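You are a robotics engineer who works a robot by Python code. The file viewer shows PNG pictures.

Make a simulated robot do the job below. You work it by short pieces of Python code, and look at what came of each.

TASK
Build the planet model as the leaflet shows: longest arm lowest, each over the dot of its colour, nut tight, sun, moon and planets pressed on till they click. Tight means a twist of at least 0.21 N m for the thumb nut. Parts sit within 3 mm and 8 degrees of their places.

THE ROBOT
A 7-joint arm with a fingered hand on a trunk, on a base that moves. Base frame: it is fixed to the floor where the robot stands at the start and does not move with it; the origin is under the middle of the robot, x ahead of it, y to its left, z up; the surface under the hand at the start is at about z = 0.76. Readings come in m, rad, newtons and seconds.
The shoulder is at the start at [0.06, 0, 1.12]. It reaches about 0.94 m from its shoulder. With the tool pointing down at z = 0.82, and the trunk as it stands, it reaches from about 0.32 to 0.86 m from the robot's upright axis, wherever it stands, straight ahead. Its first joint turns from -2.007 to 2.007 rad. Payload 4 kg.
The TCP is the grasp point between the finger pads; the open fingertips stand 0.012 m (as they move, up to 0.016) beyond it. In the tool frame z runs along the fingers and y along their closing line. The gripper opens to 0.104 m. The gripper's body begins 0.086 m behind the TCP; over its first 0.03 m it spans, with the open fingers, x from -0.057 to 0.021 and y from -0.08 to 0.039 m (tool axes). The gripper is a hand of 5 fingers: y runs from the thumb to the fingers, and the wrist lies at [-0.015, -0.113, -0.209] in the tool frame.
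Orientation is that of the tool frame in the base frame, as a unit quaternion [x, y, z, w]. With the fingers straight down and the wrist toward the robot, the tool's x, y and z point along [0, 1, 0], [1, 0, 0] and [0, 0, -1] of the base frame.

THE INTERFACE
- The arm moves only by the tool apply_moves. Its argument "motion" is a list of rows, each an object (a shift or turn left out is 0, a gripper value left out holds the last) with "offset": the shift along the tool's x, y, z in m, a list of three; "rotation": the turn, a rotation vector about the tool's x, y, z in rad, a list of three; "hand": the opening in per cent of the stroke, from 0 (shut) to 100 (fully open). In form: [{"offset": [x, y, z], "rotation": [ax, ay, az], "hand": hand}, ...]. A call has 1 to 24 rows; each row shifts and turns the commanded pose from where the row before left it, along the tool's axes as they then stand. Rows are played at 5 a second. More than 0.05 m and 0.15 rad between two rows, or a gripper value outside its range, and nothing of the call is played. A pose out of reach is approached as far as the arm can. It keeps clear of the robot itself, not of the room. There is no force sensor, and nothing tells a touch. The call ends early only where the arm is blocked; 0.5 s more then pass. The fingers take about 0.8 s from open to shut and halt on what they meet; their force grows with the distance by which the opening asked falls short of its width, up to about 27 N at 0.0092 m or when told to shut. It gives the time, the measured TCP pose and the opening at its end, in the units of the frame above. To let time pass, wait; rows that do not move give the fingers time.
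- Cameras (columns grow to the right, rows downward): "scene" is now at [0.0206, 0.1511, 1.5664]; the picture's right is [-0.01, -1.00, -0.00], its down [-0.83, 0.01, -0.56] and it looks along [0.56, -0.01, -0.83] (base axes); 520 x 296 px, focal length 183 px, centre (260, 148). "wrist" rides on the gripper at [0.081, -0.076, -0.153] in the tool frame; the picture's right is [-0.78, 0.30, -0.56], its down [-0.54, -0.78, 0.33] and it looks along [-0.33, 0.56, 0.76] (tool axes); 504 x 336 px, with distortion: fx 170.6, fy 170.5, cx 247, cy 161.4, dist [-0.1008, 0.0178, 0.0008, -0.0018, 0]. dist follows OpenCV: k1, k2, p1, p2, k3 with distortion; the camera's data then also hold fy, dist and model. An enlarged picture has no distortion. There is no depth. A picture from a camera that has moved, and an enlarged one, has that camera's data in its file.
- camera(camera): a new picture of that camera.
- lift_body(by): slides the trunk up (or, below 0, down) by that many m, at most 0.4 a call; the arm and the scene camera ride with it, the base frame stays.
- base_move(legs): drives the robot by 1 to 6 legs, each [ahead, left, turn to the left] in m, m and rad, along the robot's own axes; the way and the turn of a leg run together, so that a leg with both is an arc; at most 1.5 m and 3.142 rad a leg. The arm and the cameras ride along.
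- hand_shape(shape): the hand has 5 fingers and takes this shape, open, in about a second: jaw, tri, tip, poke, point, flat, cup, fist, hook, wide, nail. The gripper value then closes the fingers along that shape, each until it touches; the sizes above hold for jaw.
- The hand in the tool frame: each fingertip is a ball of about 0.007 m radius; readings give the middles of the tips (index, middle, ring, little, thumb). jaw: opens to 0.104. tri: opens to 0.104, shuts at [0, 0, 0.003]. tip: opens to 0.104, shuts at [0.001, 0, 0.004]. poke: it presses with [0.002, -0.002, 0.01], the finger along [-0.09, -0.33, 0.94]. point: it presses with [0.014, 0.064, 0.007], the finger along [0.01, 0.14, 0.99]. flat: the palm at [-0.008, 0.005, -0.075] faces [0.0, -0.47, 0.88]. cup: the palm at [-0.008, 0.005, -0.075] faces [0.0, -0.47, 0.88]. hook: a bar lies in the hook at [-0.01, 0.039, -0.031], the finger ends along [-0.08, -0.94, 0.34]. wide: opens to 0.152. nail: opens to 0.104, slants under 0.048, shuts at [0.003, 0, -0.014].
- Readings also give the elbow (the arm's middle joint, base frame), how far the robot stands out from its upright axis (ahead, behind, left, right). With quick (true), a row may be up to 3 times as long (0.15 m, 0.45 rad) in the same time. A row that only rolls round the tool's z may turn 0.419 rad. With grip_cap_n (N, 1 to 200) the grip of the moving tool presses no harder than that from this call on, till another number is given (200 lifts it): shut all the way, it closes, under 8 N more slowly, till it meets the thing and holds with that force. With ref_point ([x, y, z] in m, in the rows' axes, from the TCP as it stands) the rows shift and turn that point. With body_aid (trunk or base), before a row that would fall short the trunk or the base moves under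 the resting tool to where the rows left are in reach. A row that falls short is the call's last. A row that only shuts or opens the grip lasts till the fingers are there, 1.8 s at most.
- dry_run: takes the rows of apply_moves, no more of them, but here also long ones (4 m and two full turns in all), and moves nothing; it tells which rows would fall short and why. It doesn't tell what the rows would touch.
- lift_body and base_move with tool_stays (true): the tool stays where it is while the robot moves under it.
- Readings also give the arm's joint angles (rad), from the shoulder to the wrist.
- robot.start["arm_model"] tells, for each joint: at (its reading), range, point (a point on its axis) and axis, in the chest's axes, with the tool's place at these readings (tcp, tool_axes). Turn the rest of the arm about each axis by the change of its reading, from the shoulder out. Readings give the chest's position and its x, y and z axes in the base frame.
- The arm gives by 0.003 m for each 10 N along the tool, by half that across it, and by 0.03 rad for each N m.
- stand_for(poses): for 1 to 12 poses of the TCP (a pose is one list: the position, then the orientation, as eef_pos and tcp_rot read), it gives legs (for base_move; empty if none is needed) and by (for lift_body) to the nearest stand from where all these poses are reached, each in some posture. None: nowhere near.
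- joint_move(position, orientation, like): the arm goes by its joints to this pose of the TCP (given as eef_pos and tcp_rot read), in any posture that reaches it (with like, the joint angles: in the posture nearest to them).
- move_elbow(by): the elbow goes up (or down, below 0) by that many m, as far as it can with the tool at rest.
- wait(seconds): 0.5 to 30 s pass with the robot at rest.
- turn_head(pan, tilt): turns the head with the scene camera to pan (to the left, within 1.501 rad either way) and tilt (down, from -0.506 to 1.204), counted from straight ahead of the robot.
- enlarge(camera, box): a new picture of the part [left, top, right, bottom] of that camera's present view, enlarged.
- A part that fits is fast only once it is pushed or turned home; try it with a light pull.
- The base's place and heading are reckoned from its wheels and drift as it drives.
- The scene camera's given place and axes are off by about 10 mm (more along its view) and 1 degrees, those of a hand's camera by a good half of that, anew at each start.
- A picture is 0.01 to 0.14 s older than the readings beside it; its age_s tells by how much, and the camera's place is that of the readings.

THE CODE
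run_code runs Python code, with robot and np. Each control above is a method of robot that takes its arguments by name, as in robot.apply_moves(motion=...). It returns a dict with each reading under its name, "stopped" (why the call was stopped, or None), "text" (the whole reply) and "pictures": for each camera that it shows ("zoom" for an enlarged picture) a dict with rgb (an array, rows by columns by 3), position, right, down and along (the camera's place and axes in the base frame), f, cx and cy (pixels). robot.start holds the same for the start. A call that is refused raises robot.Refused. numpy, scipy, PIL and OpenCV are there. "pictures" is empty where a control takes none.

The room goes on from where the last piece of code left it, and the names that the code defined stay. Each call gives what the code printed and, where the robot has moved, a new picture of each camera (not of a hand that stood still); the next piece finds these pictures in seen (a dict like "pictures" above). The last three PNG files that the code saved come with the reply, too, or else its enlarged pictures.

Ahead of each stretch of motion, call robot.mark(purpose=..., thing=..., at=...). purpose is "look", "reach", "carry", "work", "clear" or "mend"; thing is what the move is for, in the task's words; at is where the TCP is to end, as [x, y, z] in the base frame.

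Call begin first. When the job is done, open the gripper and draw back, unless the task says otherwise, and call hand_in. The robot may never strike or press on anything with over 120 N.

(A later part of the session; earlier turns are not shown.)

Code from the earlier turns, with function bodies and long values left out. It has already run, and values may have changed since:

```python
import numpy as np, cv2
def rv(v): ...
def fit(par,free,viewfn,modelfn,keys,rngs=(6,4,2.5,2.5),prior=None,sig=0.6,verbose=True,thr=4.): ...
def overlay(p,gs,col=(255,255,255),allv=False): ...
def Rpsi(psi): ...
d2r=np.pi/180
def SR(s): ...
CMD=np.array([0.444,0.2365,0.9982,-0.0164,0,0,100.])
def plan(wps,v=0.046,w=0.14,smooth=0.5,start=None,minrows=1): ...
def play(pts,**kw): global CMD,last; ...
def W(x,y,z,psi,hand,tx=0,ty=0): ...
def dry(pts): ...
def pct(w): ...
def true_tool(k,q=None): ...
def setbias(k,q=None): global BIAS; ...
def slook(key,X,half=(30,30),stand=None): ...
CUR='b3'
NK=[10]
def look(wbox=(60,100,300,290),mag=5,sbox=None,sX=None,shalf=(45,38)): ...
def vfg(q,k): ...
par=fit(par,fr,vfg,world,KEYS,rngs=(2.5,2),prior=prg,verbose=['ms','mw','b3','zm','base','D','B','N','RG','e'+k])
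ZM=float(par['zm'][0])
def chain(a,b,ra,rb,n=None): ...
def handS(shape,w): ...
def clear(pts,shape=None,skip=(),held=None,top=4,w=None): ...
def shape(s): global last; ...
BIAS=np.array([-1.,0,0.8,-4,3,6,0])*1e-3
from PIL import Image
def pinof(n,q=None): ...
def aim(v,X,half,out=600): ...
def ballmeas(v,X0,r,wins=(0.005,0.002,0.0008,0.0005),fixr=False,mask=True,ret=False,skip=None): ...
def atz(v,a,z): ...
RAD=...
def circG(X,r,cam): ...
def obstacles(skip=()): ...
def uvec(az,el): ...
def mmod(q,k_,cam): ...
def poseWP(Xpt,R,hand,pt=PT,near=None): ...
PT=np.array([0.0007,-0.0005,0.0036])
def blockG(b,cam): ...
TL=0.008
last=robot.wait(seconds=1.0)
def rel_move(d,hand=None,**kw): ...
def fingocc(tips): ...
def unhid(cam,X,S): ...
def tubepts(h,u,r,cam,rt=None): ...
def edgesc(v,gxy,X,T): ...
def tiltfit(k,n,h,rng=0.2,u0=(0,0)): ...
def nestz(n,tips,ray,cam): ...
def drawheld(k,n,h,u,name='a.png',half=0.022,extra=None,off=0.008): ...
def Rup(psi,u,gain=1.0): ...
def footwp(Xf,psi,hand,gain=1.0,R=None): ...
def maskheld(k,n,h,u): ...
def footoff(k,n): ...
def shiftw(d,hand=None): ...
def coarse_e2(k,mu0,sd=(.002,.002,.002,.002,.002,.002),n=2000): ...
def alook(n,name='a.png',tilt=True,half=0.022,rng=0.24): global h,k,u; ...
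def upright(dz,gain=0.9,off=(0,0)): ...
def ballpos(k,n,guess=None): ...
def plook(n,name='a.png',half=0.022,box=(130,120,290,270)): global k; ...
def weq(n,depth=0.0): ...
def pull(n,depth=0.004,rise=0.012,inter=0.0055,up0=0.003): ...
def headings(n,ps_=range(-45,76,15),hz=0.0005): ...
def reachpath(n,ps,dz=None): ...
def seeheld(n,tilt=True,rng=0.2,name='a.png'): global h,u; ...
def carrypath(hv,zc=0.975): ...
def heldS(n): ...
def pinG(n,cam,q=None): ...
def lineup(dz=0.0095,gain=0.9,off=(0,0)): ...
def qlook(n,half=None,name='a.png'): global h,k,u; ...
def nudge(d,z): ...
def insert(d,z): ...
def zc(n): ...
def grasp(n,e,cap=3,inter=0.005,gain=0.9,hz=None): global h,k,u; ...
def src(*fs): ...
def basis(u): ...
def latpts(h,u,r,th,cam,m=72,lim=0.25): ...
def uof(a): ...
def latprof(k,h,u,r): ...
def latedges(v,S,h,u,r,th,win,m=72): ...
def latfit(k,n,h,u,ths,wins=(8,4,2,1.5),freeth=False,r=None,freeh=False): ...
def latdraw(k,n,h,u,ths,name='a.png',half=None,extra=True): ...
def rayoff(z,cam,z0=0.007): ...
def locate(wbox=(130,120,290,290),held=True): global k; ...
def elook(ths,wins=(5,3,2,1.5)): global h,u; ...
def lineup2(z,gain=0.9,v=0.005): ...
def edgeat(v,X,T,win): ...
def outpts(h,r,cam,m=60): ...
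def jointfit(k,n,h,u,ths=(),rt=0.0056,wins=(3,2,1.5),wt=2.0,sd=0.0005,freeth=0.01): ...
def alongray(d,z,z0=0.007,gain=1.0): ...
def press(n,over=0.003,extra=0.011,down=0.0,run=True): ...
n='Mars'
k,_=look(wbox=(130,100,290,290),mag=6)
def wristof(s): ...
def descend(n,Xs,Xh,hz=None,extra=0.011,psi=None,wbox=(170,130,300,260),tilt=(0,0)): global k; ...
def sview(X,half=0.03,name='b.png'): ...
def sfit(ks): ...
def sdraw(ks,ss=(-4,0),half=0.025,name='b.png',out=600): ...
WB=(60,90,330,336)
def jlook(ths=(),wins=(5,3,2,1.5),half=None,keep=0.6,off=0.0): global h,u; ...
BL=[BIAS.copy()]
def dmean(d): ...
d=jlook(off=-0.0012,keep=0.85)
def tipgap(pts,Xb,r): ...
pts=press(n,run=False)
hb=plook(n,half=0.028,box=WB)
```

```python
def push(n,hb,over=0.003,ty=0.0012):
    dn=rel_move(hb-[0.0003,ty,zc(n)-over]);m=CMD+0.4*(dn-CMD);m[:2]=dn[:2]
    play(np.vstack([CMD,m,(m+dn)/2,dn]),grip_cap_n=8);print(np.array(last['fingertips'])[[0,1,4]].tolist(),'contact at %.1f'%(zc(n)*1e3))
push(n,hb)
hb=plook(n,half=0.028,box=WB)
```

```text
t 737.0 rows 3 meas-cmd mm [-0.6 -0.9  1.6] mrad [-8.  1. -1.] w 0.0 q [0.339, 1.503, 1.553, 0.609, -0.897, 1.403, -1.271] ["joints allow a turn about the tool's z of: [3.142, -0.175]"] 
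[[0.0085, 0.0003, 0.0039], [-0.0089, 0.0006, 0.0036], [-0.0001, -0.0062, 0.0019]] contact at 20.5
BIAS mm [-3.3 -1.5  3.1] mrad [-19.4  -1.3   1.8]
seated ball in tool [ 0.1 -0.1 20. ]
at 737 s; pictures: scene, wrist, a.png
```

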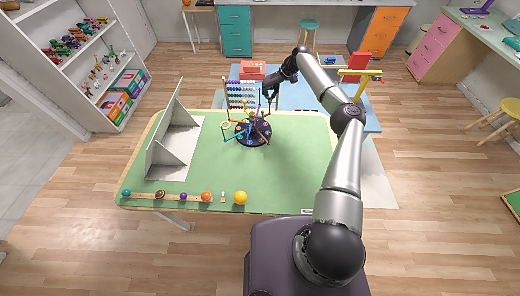

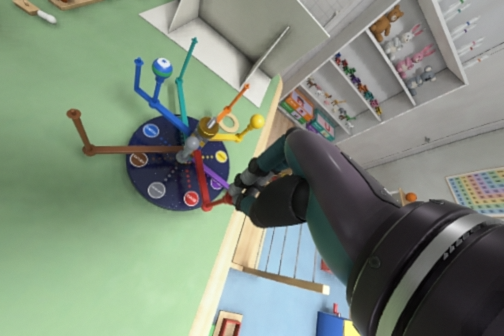

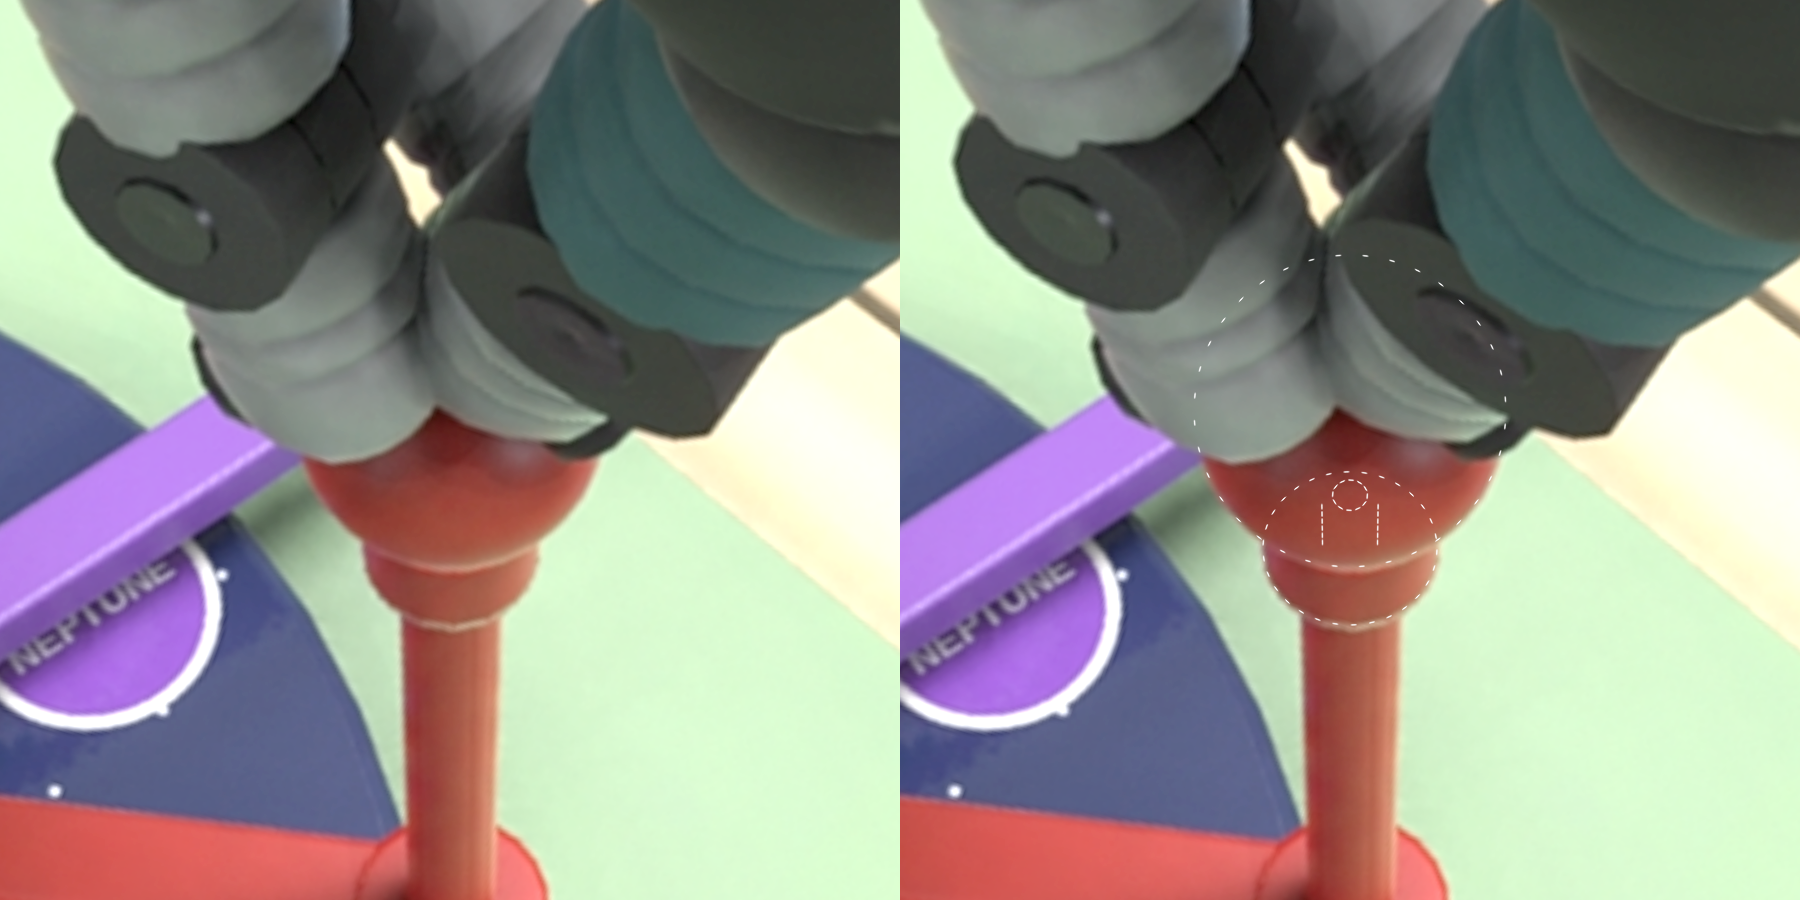

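```python
BZ=0.0003;BIAS[1]=-0.0023
robot.mark(purpose='work',thing='Mars',at=[float(x) for x in par[n][:3]+[0,0,0.012]])
pull(n,up0=0.005,rise=0.012,depth=0.0035,inter=0.005)
hb=plook(n,half=0.028,box=WB);ballpos(k,n)
```

```text
t 739.5 rows 5 meas-cmd mm [-1.3 -0.5 -1. ] mrad [-8.  5.  6.] w 0.0119 q [0.34, 1.529, 1.536, 0.616, -0.895, 1.381, -1.285] ["joints allow a turn about the tool's z of: [3.142, -0.175]"] 
[[0.0079, 0.0128, 0.0043], [-0.0085, 0.0133, 0.0034], [-0.0007, -0.0148, 0.003]]
t 740.7 rows 3 meas-cmd mm [-1.3 -1.  -0.9] mrad [-8.  5.  6.] w 0.014 q [0.337, 1.51, 1.536, 0.606, -0.887, 1.396, -1.281] ["joints allow a turn about the tool's z of: [3.142, -0.175]"] 
[[0.0087, 0.0131, 0.0039], [-0.0085, 0.0133, 0.0034], [0.0003, -0.014, 0.0031]]
BIAS mm [-3.  -3.  -0.5] mrad [-18.6   3.2   6.5]
seated ball in tool [ 0.5  1.7 11.2]
ball on axis: high by 0.25 mm, beside 0.01 mm | by size [ 1.17  1.   -2.2 ] 67
at 741 s; pictures: scene, wrist, a.png
```

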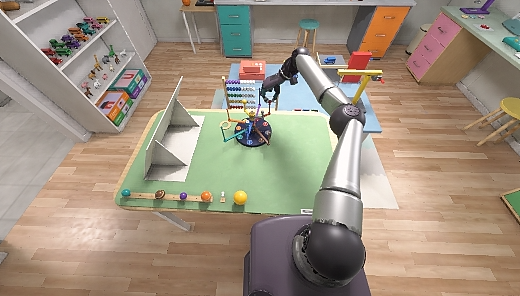

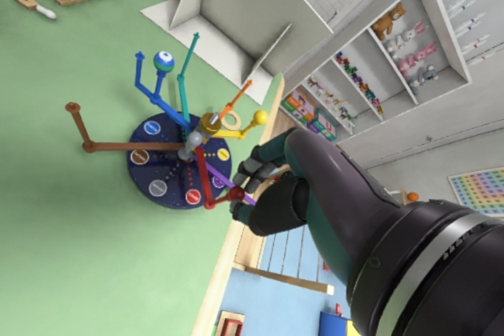

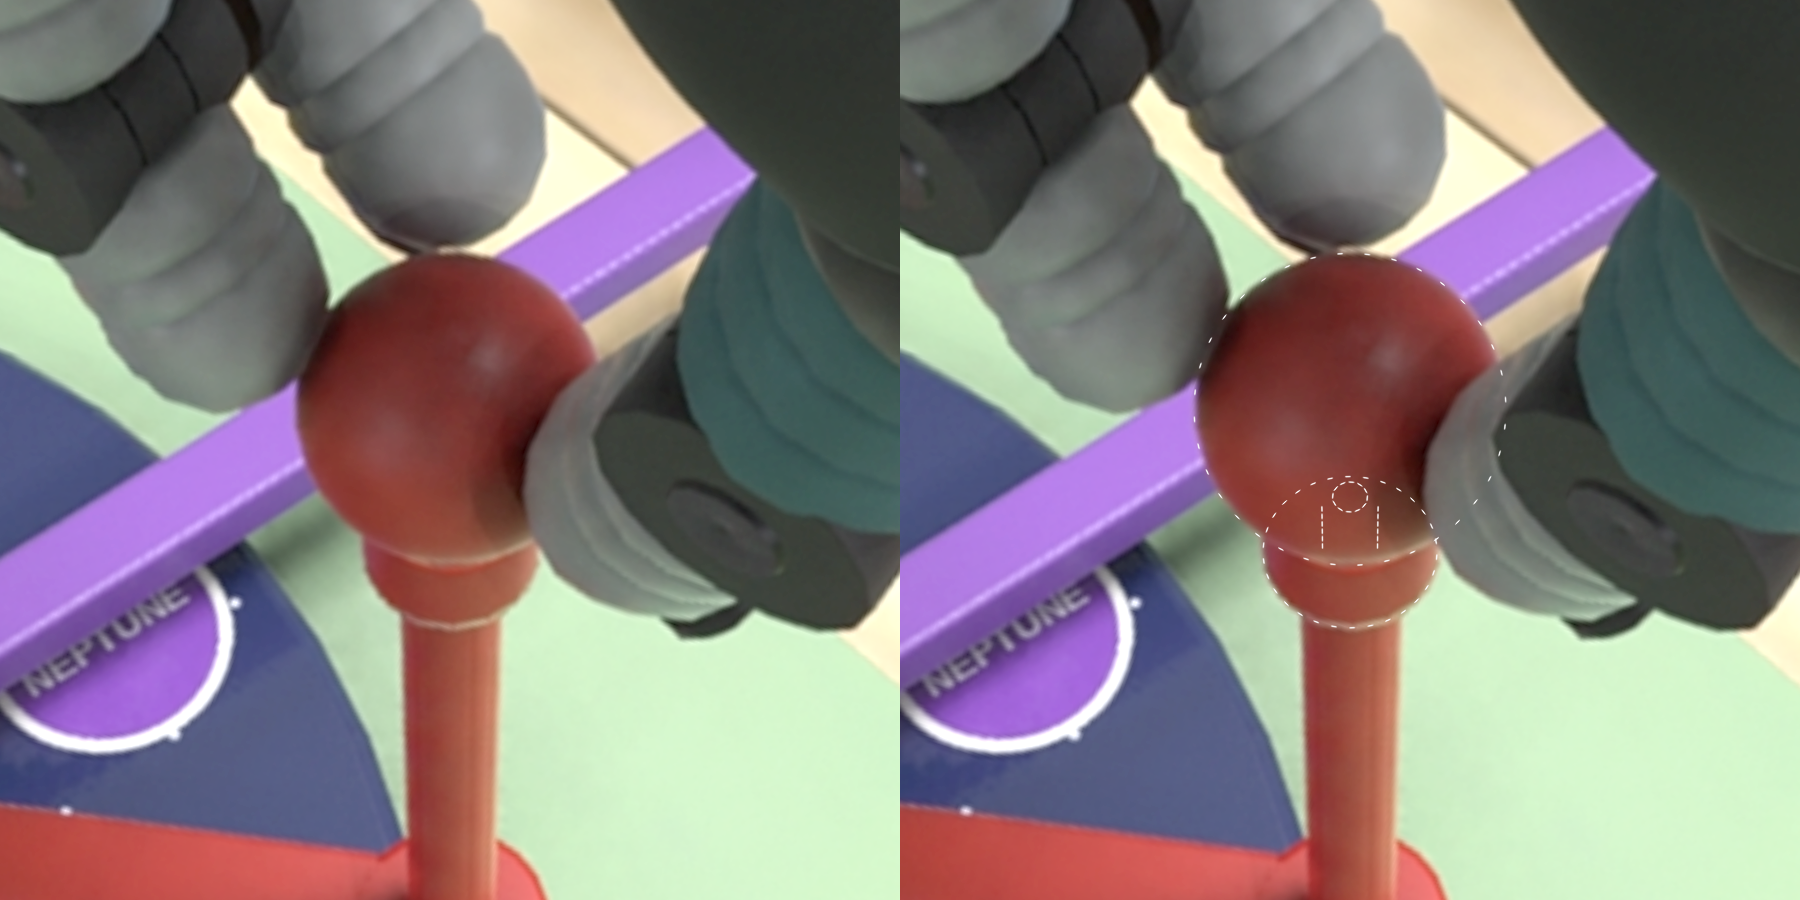

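```python
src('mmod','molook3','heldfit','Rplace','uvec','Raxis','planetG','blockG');print(par['mo'],par['blk'],pinof('moon'),pinof('Earth'),ZM)
```

```text
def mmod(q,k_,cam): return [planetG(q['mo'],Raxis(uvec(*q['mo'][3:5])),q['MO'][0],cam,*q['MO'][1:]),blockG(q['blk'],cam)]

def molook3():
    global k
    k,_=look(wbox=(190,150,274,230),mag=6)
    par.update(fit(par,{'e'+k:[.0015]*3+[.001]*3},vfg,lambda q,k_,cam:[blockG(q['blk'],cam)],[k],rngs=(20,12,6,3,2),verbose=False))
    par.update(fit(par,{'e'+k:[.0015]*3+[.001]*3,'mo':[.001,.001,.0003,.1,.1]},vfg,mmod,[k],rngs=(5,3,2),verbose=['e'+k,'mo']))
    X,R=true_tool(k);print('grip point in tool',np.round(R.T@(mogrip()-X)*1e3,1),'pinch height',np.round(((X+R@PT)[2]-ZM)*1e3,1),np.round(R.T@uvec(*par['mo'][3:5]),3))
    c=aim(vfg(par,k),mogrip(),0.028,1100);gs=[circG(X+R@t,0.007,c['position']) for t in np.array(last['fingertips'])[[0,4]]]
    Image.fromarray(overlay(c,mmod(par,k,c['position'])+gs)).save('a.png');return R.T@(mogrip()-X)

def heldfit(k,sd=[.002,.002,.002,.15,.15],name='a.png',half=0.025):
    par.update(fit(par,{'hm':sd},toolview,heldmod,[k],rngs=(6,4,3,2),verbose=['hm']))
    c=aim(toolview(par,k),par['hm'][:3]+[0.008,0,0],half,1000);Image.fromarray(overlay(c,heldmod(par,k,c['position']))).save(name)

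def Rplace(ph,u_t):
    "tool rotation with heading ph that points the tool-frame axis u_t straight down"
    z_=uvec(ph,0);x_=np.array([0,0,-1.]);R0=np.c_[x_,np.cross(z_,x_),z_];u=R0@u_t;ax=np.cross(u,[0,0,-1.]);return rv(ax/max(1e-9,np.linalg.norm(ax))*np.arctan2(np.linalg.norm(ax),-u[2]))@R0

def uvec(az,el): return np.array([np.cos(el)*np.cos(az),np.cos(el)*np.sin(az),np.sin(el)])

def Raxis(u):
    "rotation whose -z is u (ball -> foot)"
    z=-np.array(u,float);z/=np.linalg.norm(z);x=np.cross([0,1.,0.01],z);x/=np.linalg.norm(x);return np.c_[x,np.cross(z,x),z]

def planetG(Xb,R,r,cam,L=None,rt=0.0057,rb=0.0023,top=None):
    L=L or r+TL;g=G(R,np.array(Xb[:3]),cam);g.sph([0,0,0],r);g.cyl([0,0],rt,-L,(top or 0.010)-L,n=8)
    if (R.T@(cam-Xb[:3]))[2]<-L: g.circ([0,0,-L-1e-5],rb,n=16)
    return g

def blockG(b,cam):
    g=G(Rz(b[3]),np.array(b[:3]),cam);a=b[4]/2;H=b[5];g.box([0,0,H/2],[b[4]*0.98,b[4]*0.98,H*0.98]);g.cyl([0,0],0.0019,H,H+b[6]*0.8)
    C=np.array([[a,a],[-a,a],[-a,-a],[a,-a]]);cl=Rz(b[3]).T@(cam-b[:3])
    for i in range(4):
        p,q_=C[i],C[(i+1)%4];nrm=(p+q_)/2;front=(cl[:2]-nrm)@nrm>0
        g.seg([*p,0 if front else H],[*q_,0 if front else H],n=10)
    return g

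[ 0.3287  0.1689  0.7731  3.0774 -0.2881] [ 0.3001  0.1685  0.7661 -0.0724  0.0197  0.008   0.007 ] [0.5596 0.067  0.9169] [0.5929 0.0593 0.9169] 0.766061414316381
at 741 s; pictures: none, as the robot has not moved
```

```python
NK[0]+=1;ks='s%d'%NK[0];slook(ks,[0.33,0.169,0.775],(40,30),CUR);v=vfg(par,ks);c=aim(v,[0.33,0.169,0.775],0.12,900);Image.fromarray(c['rgb']).save('b.png')
O=obstacles();print({k_:len(v_) for k_,v_ in O.items()})
```

```text
{'post': 36, 'purple': 115, 'brown': 90, 'teal': 102, 'orange': 77, 'yellow': 41, 'red': 64, 'grey': 30, 'blue': 90, 'Uranus': 1, 'Mars': 1, 'Venus': 1, 'Saturn': 1, 'Mercury': 1, 'Neptune': 1, 'Earth': 1, 'Jupiter': 1, 'sun': 1, 'leaflet': 1100, 'nut': 1}
at 741 s; pictures: b.png
```

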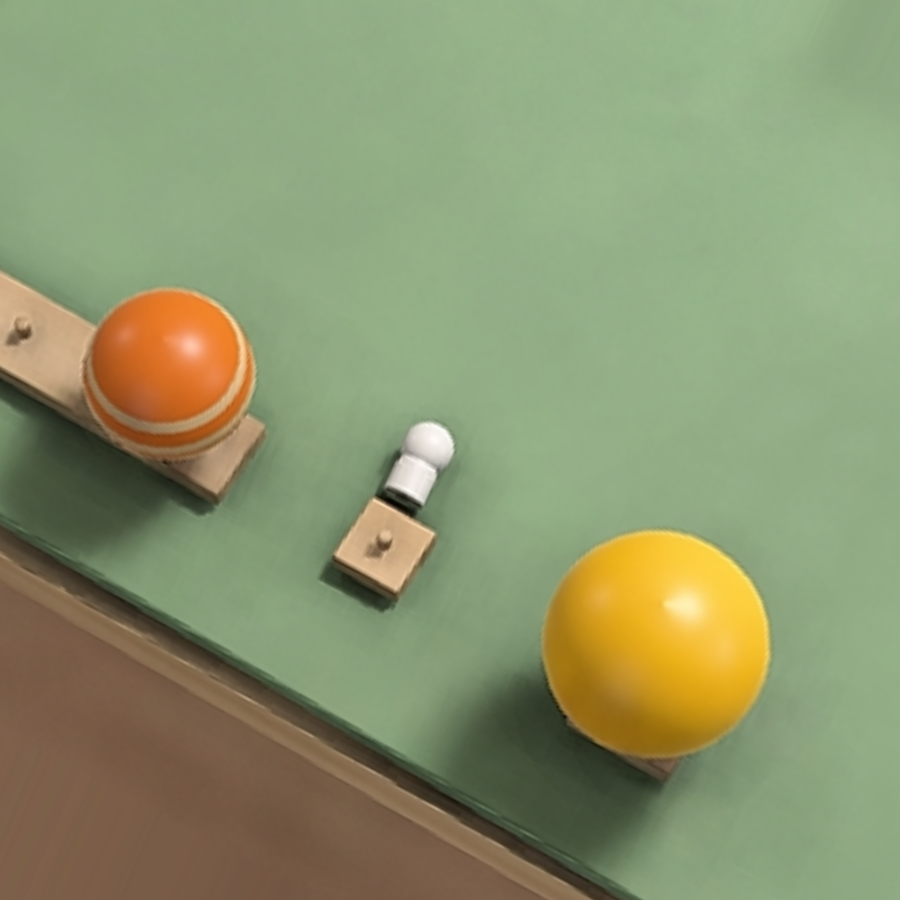

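```python
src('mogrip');print(PT)
n='moon';BIAS[:]=[0.001,0.001,0,-0.005,0,0,0]
ps=par['mo'][3]-np.pi/2;print(np.degrees(ps))
Gp=par['mo'][:3]+0.0075*uvec(par['mo'][3],0)
hv=W(Gp[0]+0.004,Gp[1],0.868,ps,30);a=CMD.copy();a[2]=0.985;a[6]=25;m=(a+hv)/2;m[2]=0.985;b=hv.copy();b[0]+=0.04;b[2]=0.92
pts=plan([a,m,b,hv],smooth=0.55);clear(pts[1:]);dry(pts);clear(np.vstack([hv,hv]),shape='tip',w=0.104)
for dx in (0,0.03,0.038,0.045):
    g=W(Gp[0]+dx,Gp[1],ZM+0.009-0.0145,ps,22);g2=g.copy();g2[2]+=0.06;print(dx,end=' ');clear(np.vstack([g2,g]),shape='nail')
g=W(Gp[0],Gp[1],ZM+0.0115+0.0035,ps,21);clear(np.vstack([hv,g]),shape='tip',w=0.022)
```

```text
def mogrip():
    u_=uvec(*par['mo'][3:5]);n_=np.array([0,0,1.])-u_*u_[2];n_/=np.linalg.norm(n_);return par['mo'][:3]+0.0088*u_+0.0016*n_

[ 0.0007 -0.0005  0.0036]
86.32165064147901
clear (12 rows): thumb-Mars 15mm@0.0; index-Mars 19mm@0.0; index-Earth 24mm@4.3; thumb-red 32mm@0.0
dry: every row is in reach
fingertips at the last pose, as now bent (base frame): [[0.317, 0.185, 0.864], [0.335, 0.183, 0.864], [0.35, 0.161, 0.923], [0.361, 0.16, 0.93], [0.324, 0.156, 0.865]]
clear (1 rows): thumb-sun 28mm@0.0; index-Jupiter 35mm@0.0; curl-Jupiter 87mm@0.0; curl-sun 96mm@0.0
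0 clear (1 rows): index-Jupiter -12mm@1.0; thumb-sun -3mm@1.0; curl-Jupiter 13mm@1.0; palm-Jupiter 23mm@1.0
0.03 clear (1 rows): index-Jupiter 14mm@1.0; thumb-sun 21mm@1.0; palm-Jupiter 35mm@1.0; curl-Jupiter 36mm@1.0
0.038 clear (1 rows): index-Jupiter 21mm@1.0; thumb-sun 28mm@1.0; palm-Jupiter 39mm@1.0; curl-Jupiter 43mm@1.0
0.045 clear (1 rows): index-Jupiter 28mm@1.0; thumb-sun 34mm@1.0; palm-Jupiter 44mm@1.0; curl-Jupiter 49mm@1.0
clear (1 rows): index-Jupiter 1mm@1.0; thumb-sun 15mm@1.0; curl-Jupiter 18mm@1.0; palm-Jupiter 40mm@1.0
at 741 s; pictures: scene, wrist
```

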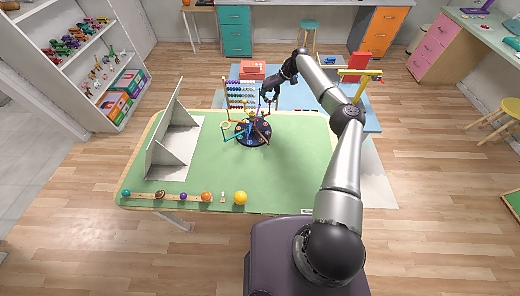

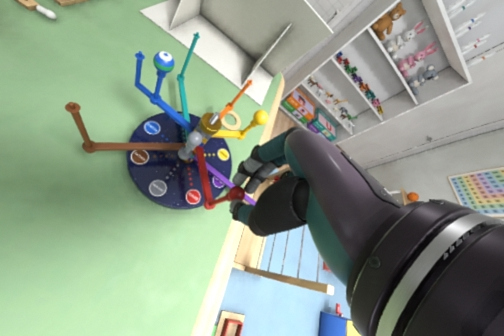

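```python
def Rlean(psi,t): return Rpsi(psi)@rv([0,t,0])
for p in (86,78,70):
    for t in (0,15,25):
        R=Rlean(p*d2r,t*d2r);g=poseWP([Gp[0],Gp[1],ZM+0.012],R,21,near=1.5);g2=g.copy();g2[2]+=0.05;print(p,t,np.round(R[:,2],2),end=' ');clear(np.vstack([g2,g]),shape='tip',w=0.022,top=3)
```

```text
86 0 [ 0.  0. -1.] clear (1 rows): index-Jupiter 2mm@1.0; thumb-sun 15mm@1.0; curl-Jupiter 19mm@1.0
86 15 [-0.26  0.02 -0.97] clear (1 rows): index-Jupiter 8mm@1.0; thumb-sun 21mm@1.0; curl-Jupiter 26mm@1.0
86 25 [-0.42  0.03 -0.91] clear (1 rows): index-Jupiter 11mm@1.0; thumb-sun 24mm@0.7; curl-Jupiter 30mm@1.0
78 0 [ 0.  0. -1.] clear (1 rows): index-Jupiter 4mm@1.0; thumb-sun 14mm@1.0; curl-Jupiter 23mm@1.0
78 15 [-0.25  0.05 -0.97] clear (1 rows): index-Jupiter 12mm@1.0; thumb-sun 17mm@1.0; curl-Jupiter 31mm@1.0
78 25 [-0.41  0.09 -0.91] clear (1 rows): index-Jupiter 16mm@1.0; thumb-sun 20mm@1.0; curl-Jupiter 36mm@1.0
70 0 [ 0.  0. -1.] clear (1 rows): index-Jupiter 8mm@1.0; thumb-sun 13mm@1.0; curl-Jupiter 26mm@1.0
70 15 [-0.24  0.09 -0.97] clear (1 rows): thumb-sun 14mm@1.0; index-Jupiter 16mm@1.0; curl-Jupiter 35mm@1.0
70 25 [-0.4   0.14 -0.91] clear (1 rows): thumb-sun 15mm@1.0; index-Jupiter 20mm@1.0; curl-Jupiter 41mm@1.0
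at 741 s; pictures: none, as the robot has not moved
```

```python
Rd=Rlean(83*d2r,15*d2r);hv=poseWP([Gp[0]+0.012,Gp[1],0.862],Rd,30,near=1.5)
a=CMD.copy();a[2]=0.99;a[6]=25;m=(a+hv)/2;m[2]=0.992;b=hv.copy();b[0]+=0.05;b[2]=0.92
pts=plan([a,m,b,hv],smooth=0.55);clear(pts[1:]);clear(np.vstack([hv,hv]),shape='tip',w=0.104)
robot.mark(purpose='mend',thing='moon',at=[float(Gp[0]),float(Gp[1]),float(ZM+0.015)])
play(pts);shape('tip')
k,_=look(wbox=(150,130,290,260),mag=6)
c=aim(vfg(par,k),par['mo'][:3],0.05,1000);Image.fromarray(overlay(c,mmod(par,k,c['position']))).save('a.png')
```

```text
clear (12 rows): thumb-Mars 16mm@0.0; index-Mars 19mm@0.0; index-Earth 30mm@4.3; thumb-red 33mm@0.0
clear (1 rows): thumb-sun 28mm@0.0; index-Jupiter 38mm@0.0; curl-Jupiter 90mm@0.0; curl-sun 98mm@0.0
t 744.0 rows 13 meas-cmd mm [-1.5  5.  -1.1] mrad [-6.  2. -1.] w 0.0316 q [0.379, 1.307, 1.21, 2.032, -1.201, 0.469, 0.009] ["joints allow a turn about the tool's z of: [0.175, -3.142]"]
at 745 s; pictures: scene, wrist, a.png
```

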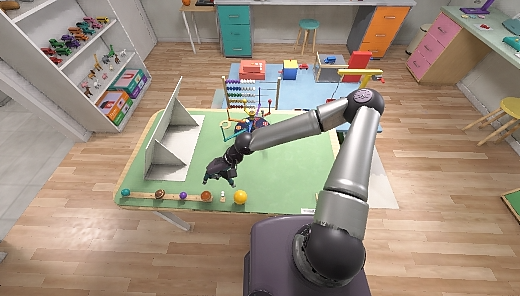

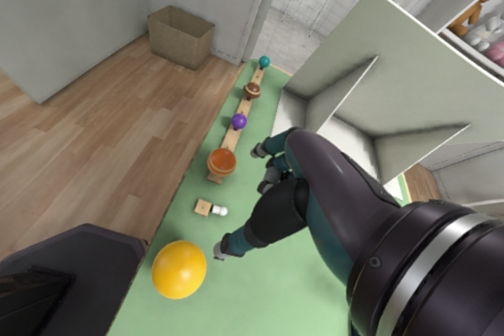

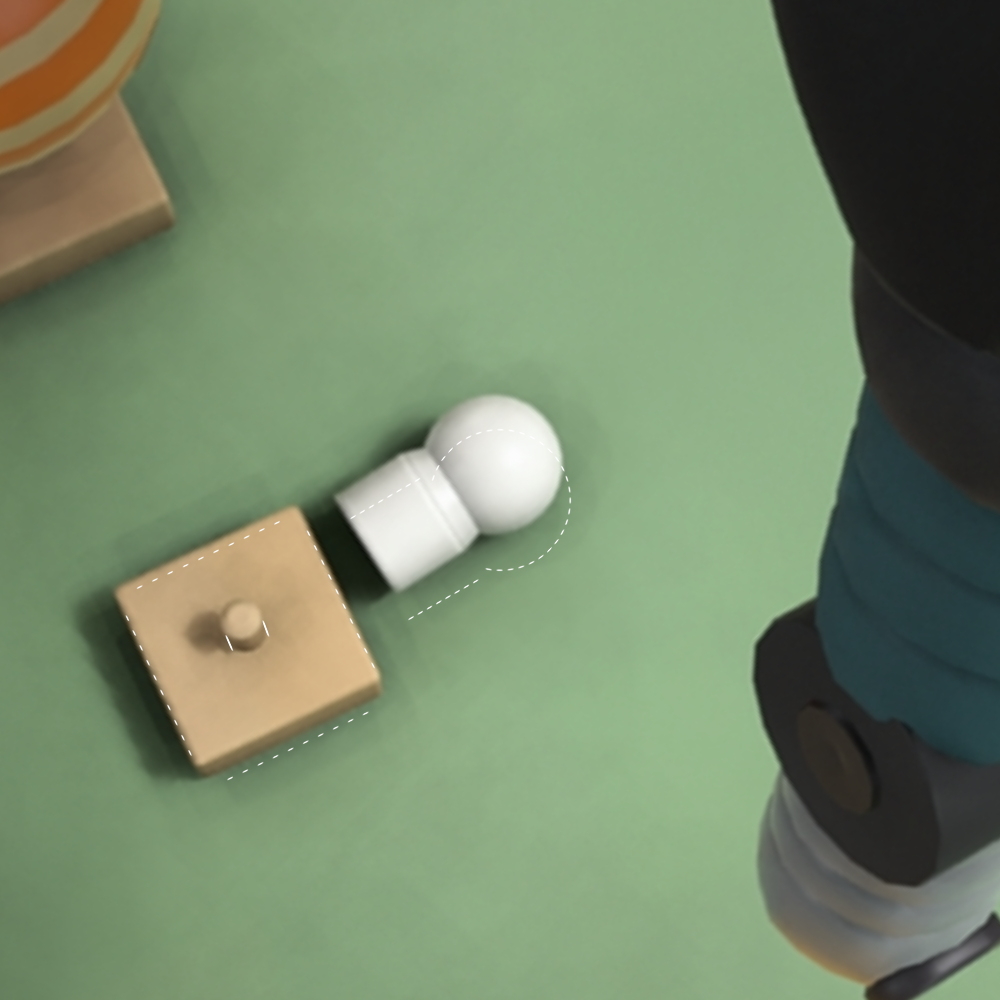

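```python
def mofit(k,block=True,rng=(25,14,8,4,2),half=0.035):
    if block: par.update(fit(par,{'e'+k:[.0015]*3+[.001]*3},vfg,lambda q,k_,cam:[blockG(q['blk'],cam)],[k],rngs=(12,6,3,2),verbose=False))
    v=vfg(par,k);a,d,ni=ballmeas(v,par['mo'][:3],0.007,wins=(0.004,0.002,0.0008,0.0005));Xh=atz(v,a,ZM+0.007);print('ball',np.round(Xh,4),'by size',np.round(v['position']+a*d,4),ni);par['mo'][:3]=Xh;par['mo'][4]=-0.093
    par.update(fit(par,{'mo':[.001,.001,.0001,.2,.01]},vfg,lambda q,k_,cam:mmod(q,k_,cam)[:1],[k],rngs=(8,5,3,2),verbose=['mo']))
    X,R=true_tool(k);c=aim(vfg(par,k),par['mo'][:3]+0.006*uvec(par['mo'][3],0),half,1000);gs=[circG(X+R@t,0.007,c['position']) for t in np.array(last['fingertips'])[[0,4]]]
    Image.fromarray(overlay(c,mmod(par,k,c['position'])+gs)).save('a.png');print('e',np.round(par['e'+k]*1e3,1),'az %.1f'%np.degrees(par['mo'][3]));setbias(k)
mofit(k)
Gp=par['mo'][:3]+0.0075*uvec(par['mo'][3],0)
BIAS[:2]=0.5*BIAS[:2]+0.0005;BIAS[2]=0.3*BIAS[2];BIAS[3:]=0
g=poseWP([Gp[0],Gp[1],ZM+0.0135],Rd,22,near=1.5);a=CMD.copy();a[6]=50;a[2]-=0.003;b=g.copy();b[2]+=0.045;b[0]+=0.008;b[6]=24;c_=g.copy();c_[2]+=0.015
pts=plan([a,b,c_,g],v=0.018,smooth=0.4);clear(pts,top=5);dry(pts)
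```

```text
ball [0.3298 0.1716 0.7731] by size [0.3306 0.173  0.7674] 92
n {'w277': 62} med|r| 0.47
  mo [ 0.3296  0.1716  0.773   3.1684 -0.0937] sd [0.0001 0.0001 0.0001 0.0107 0.0097]
e [-0.6  1.1  0.7 -0.1 -0.  -0. ] az 181.5
BIAS mm [-2.4  3.3 -3. ] mrad [-2.9  3.5 -0.6]
clear (7 rows): index-Jupiter 8mm@7.0; thumb-sun 22mm@7.0; curl-Jupiter 27mm@7.0; palm-Jupiter 48mm@7.0; thumb-Jupiter 52mm@5.7
dry: every row is in reach
fingertips at the last pose, as now bent (base frame): [[0.333, 0.23, 0.782], [0.345, 0.163, 0.824], [0.363, 0.159, 0.831], [0.375, 0.156, 0.834], [0.318, 0.113, 0.782]]
at 745 s; pictures: scene, wrist, a.png
```

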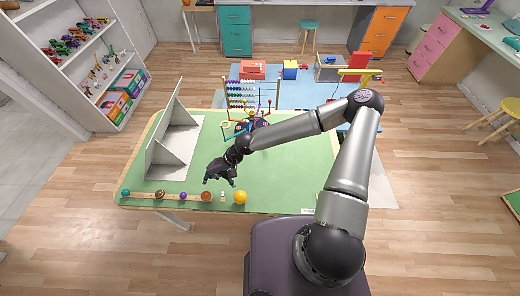

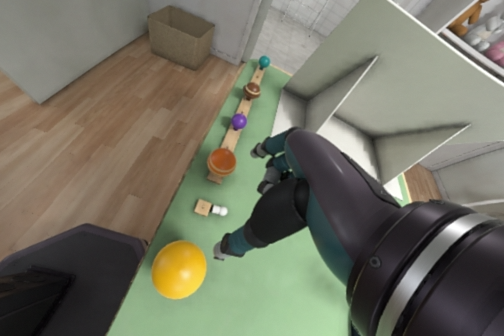

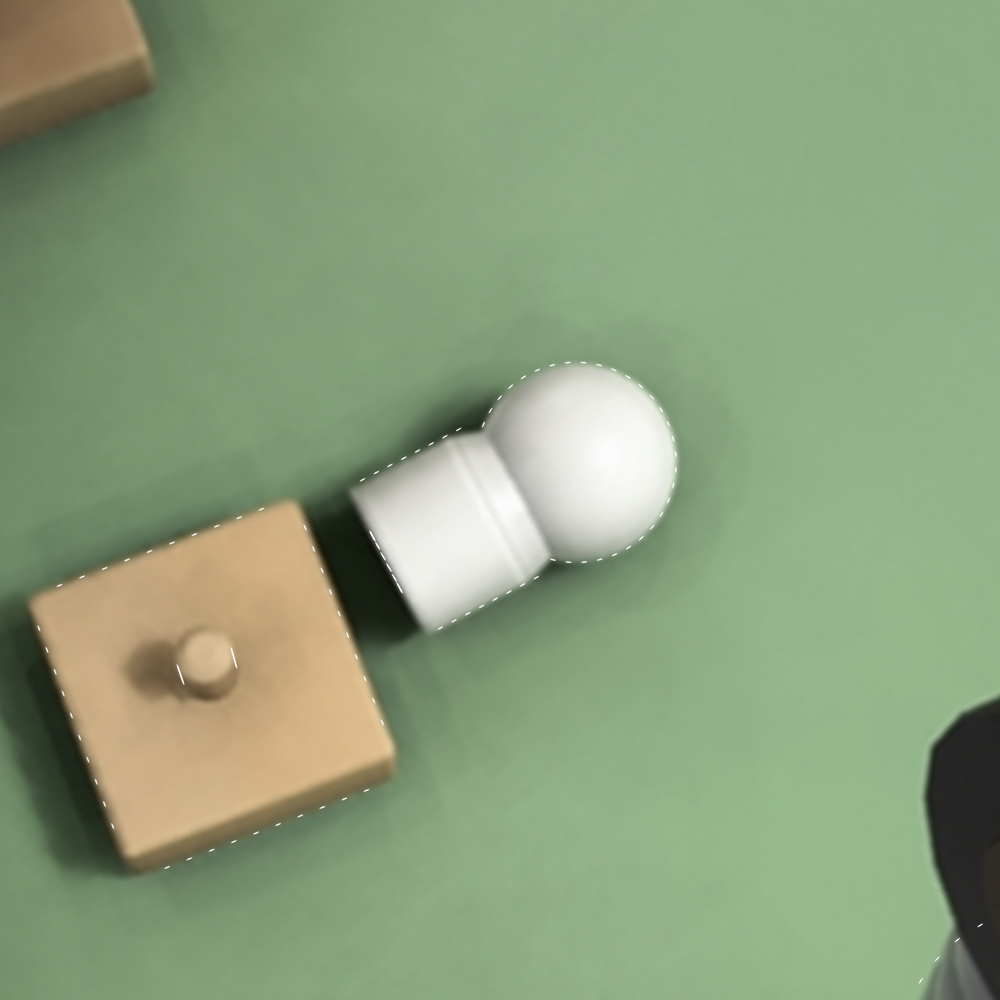

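```python
play(pts)
k,_=look(wbox=(170,140,290,240),mag=6);mofit(k)
X,R=true_tool(k);Gp=par['mo'][:3]+0.0075*uvec(par['mo'][3],0);print('pinch - waist',np.round((X+R@PT-Gp)*1e3,1),'height %.1f'%(((X+R@PT)[2]-ZM)*1e3),np.array(last['fingertips'])[[0,4]])
```

```text
t 747.0 rows 7 meas-cmd mm [-0.7  2.4  1.1] mrad [-9.  5.  1.] w 0.025 q [0.276, 1.382, 0.976, 1.991, -1.398, 0.271, 0.112] ["joints allow a turn about the tool's z of: [0.0, 0.0]"] 
ball [0.3297 0.1715 0.7731] by size [0.3295 0.1712 0.7738] 97
n {'w278': 60} med|r| 0.19
  mo [ 0.3297  0.1715  0.7731  3.1798 -0.0935] sd [0.0001 0.0001 0.0001 0.0072 0.0094]
e [-0.4  1.7  0.8 -0.1  0.  -0.1] az 182.2
BIAS mm [-1.9  0.3 -1.2] mrad [-9.4  4.8  0.7]
pinch - waist [-1.1 -2.2  6.6] height 13.6 [[ 0.0009  0.0209  0.004 ]
 [-0.0001 -0.0196  0.003 ]]
at 747 s; pictures: scene, wrist, a.png
```

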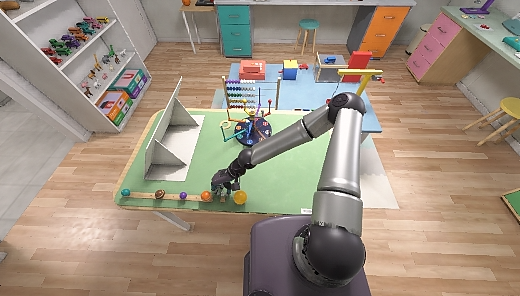

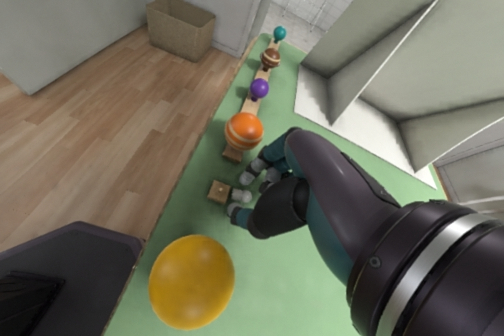

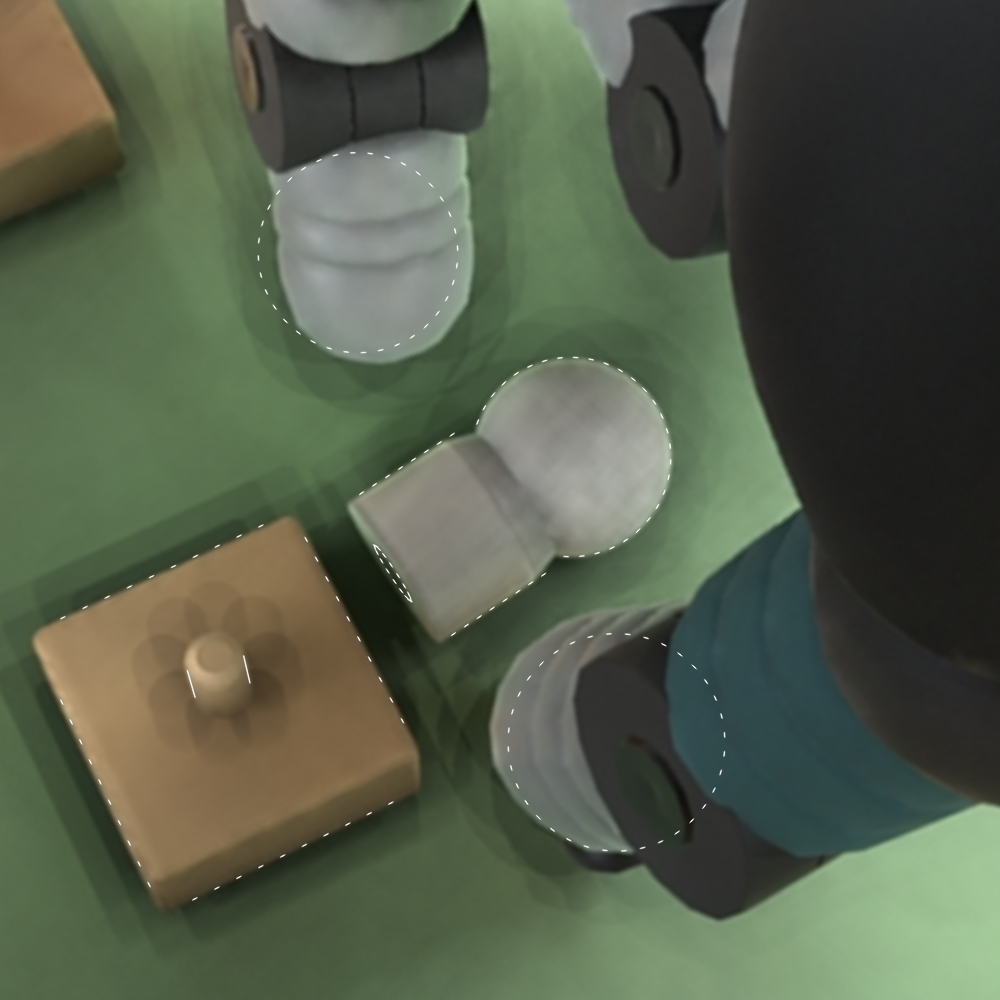

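```python
s1=shiftw([0.0006,0.0016,-0.0020]);s2=s1.copy();s2[6]=pct(0.0065)
play(np.vstack([CMD,s1,s2,s2]),grip_cap_n=2)
k,_=look(wbox=(170,140,290,240),mag=6);mofit(k)
X,R=true_tool(k);Gp=par['mo'][:3]+0.0075*uvec(par['mo'][3],0);print('pinch - waist',np.round((X+R@PT-Gp)*1e3,1),'height %.1f'%(((X+R@PT)[2]-ZM)*1e3),np.array(last['fingertips'])[[0,4]])
```

```text
t 748.7 rows 3 meas-cmd mm [1.2 2.7 0.9] mrad [-9.  5.  1.] w 0.0087 q [0.271, 1.388, 0.972, 1.984, -1.398, 0.269, 0.108] ["joints allow a turn about the tool's z of: [0.0, 0.0]"] 
ball [0.3299 0.1709 0.7731] by size [0.33  0.171 0.773] 36
n {'w279': 29} med|r| 0.66
  mo [ 0.3298  0.1709  0.7731  3.1462 -0.0952] sd [0.0001 0.0001 0.0001 0.0153 0.0098]
e [ 0.2  2.   1.3 -0.2  0.1 -0.1] az 180.3
BIAS mm [-1.2 -0.3 -1.1] mrad [-7.6  6.   1. ]
pinch - waist [-0.  -0.8  4.7] height 11.7 [[ 0.0013  0.0114  0.0038]
 [ 0.0004 -0.0106  0.0028]]
at 750 s; pictures: scene, wrist, a.png
```

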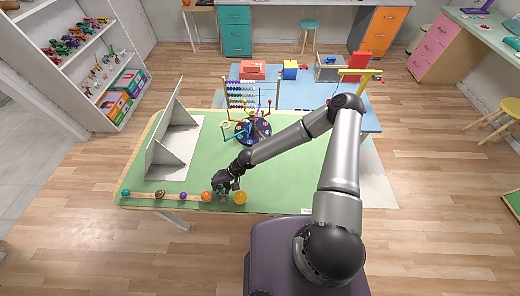

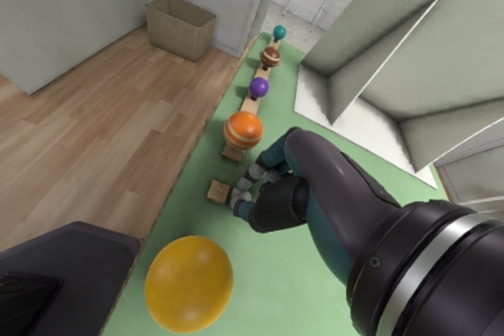

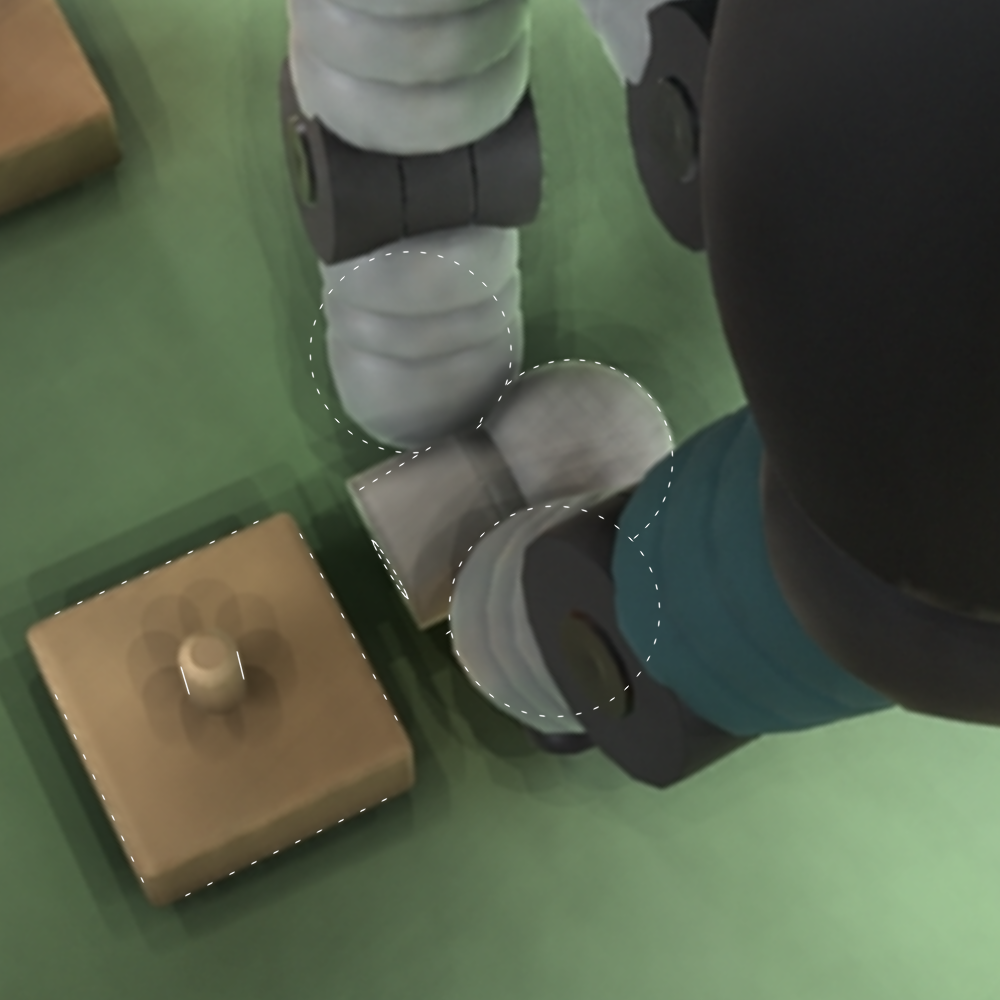

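```python
g=shiftw([0.034,-0.002,0.0])
robot.mark(purpose='mend',thing='moon',at=[float(x) for x in g[:3]])
play(plan([g],v=0.006,smooth=0.4))
par['mo'][:2]+=[0.034,-0.002]
k,_=look(wbox=(150,140,290,240),mag=6);mofit(k)
X,R=true_tool(k);Gp=par['mo'][:3]+0.0075*uvec(par['mo'][3],0);print('pinch - waist',np.round((X+R@PT-Gp)*1e3,1),'height %.1f'%(((X+R@PT)[2]-ZM)*1e3),np.array(last['fingertips'])[[0,4]])
```

```text
t 752.2 rows 7 meas-cmd mm [-0.8  2.1  0.8] mrad [-9.  5.  1.] w 0.0088 q [0.337, 1.473, 1.058, 1.894, -1.265, 0.4, -0.106] ["joints allow a turn about the tool's z of: [0.0, -2.967]"] 
ball [0.3636 0.1687 0.7731] by size [0.3637 0.1688 0.7726] 39
n {'w280': 29} med|r| 0.45
  mo [ 0.3634  0.1687  0.7731  3.0788 -0.0965] sd [0.0001 0.0001 0.0001 0.0119 0.0096]
e [-0.7  1.6 -0.8 -0.1 -0.2  0. ] az 176.4
BIAS mm [-1.6 -0.6 -0.2] mrad [-7.   6.3 -0.3]
pinch - waist [ 0.  -1.4  5.6] height 12.6 [[ 0.0013  0.0114  0.0038]
 [ 0.0002 -0.0114  0.0031]]
at 752 s; pictures: scene, wrist, a.png
```

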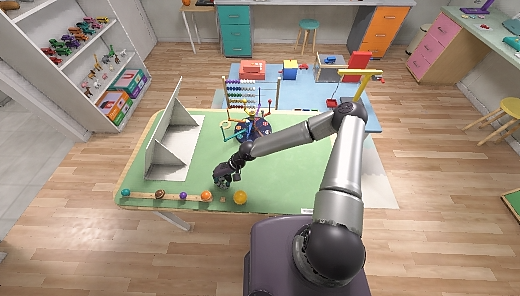

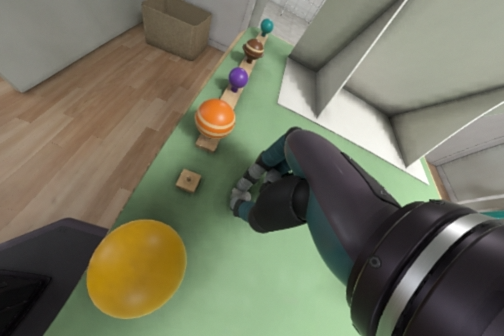

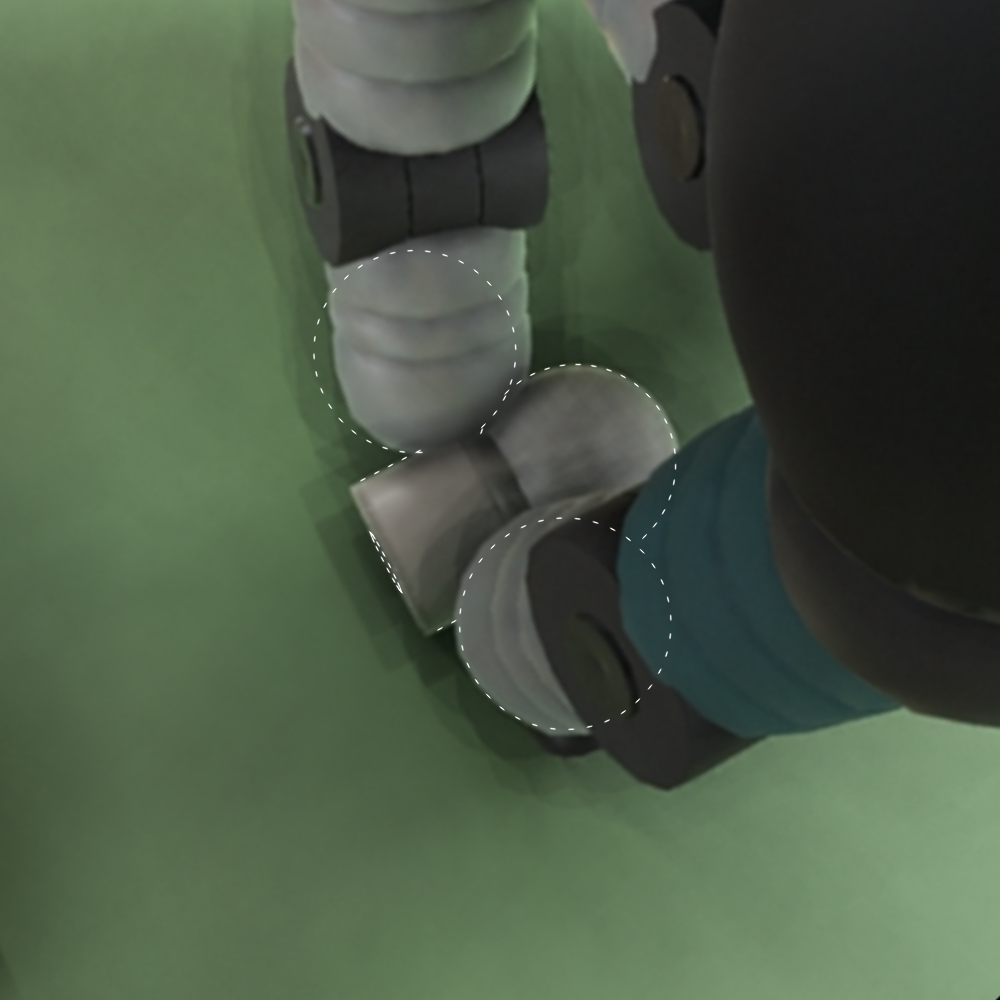

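```python
ps=par['mo'][3]-np.pi/2
BIAS[3:]=[-0.007,0.004,0,0]
hv=W(Gp[0]+0.003,Gp[1],ZM+0.034,ps,40);o=CMD.copy();o[6]=23;m=o.copy();m[2]+=0.012;m[4:6]*=0.75
pts=np.vstack([CMD,plan([m,hv],start=o,v=0.012,w=0.09,smooth=0.3)]);clear(pts);clear(np.vstack([hv,hv]),shape='tip',w=0.104,top=5)
robot.mark(purpose='mend',thing='moon',at=[float(x) for x in hv[:3]])
play(pts);shape('nail')
k,_=look(wbox=(150,140,290,240),mag=6);mofit(k);print(last['fingertips'])
```

```text
clear (5 rows): index-Jupiter 30mm@5.0; thumb-sun 38mm@5.0; curl-Jupiter 53mm@5.0; thumb-Jupiter 64mm@0.0
clear (1 rows): index-Jupiter 25mm@0.0; thumb-sun 25mm@0.0; curl-Jupiter 53mm@0.0; palm-Jupiter 67mm@0.0; curl-sun 78mm@0.0
t 754.7 rows 5 meas-cmd mm [ 1.6  2.4 -0.8] mrad [-8.  0.  4.] w 0.0407 q [0.211, 1.241, 0.953, 2.03, -1.913, 0.267, 0.534] ["joints allow a turn about the tool's z of: [2.618, 0.0]"] 
ball [0.3631 0.1687 0.7731] by size [0.3632 0.1688 0.7729] 94
n {'w281': 60} med|r| 0.34
  mo [ 0.3631  0.1687  0.7731  3.0512 -0.0965] sd [0.0001 0.0001 0.0001 0.0079 0.0089]
e [-2.8  0.5 -0.1 -0.1 -0.2 -0.1] az 174.8
BIAS mm [-2.1 -0.2 -1.1] mrad [-7.8  6.1  5.7]
[[-0.0001, 0.0579, 0.0023], [-0.0083, -0.0038, -0.0474], [-0.025, -0.0069, -0.0553], [-0.0357, -0.0078, -0.062], [0.0011, -0.058, 0.002]]
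at 757 s; pictures: scene, wrist, a.png
```

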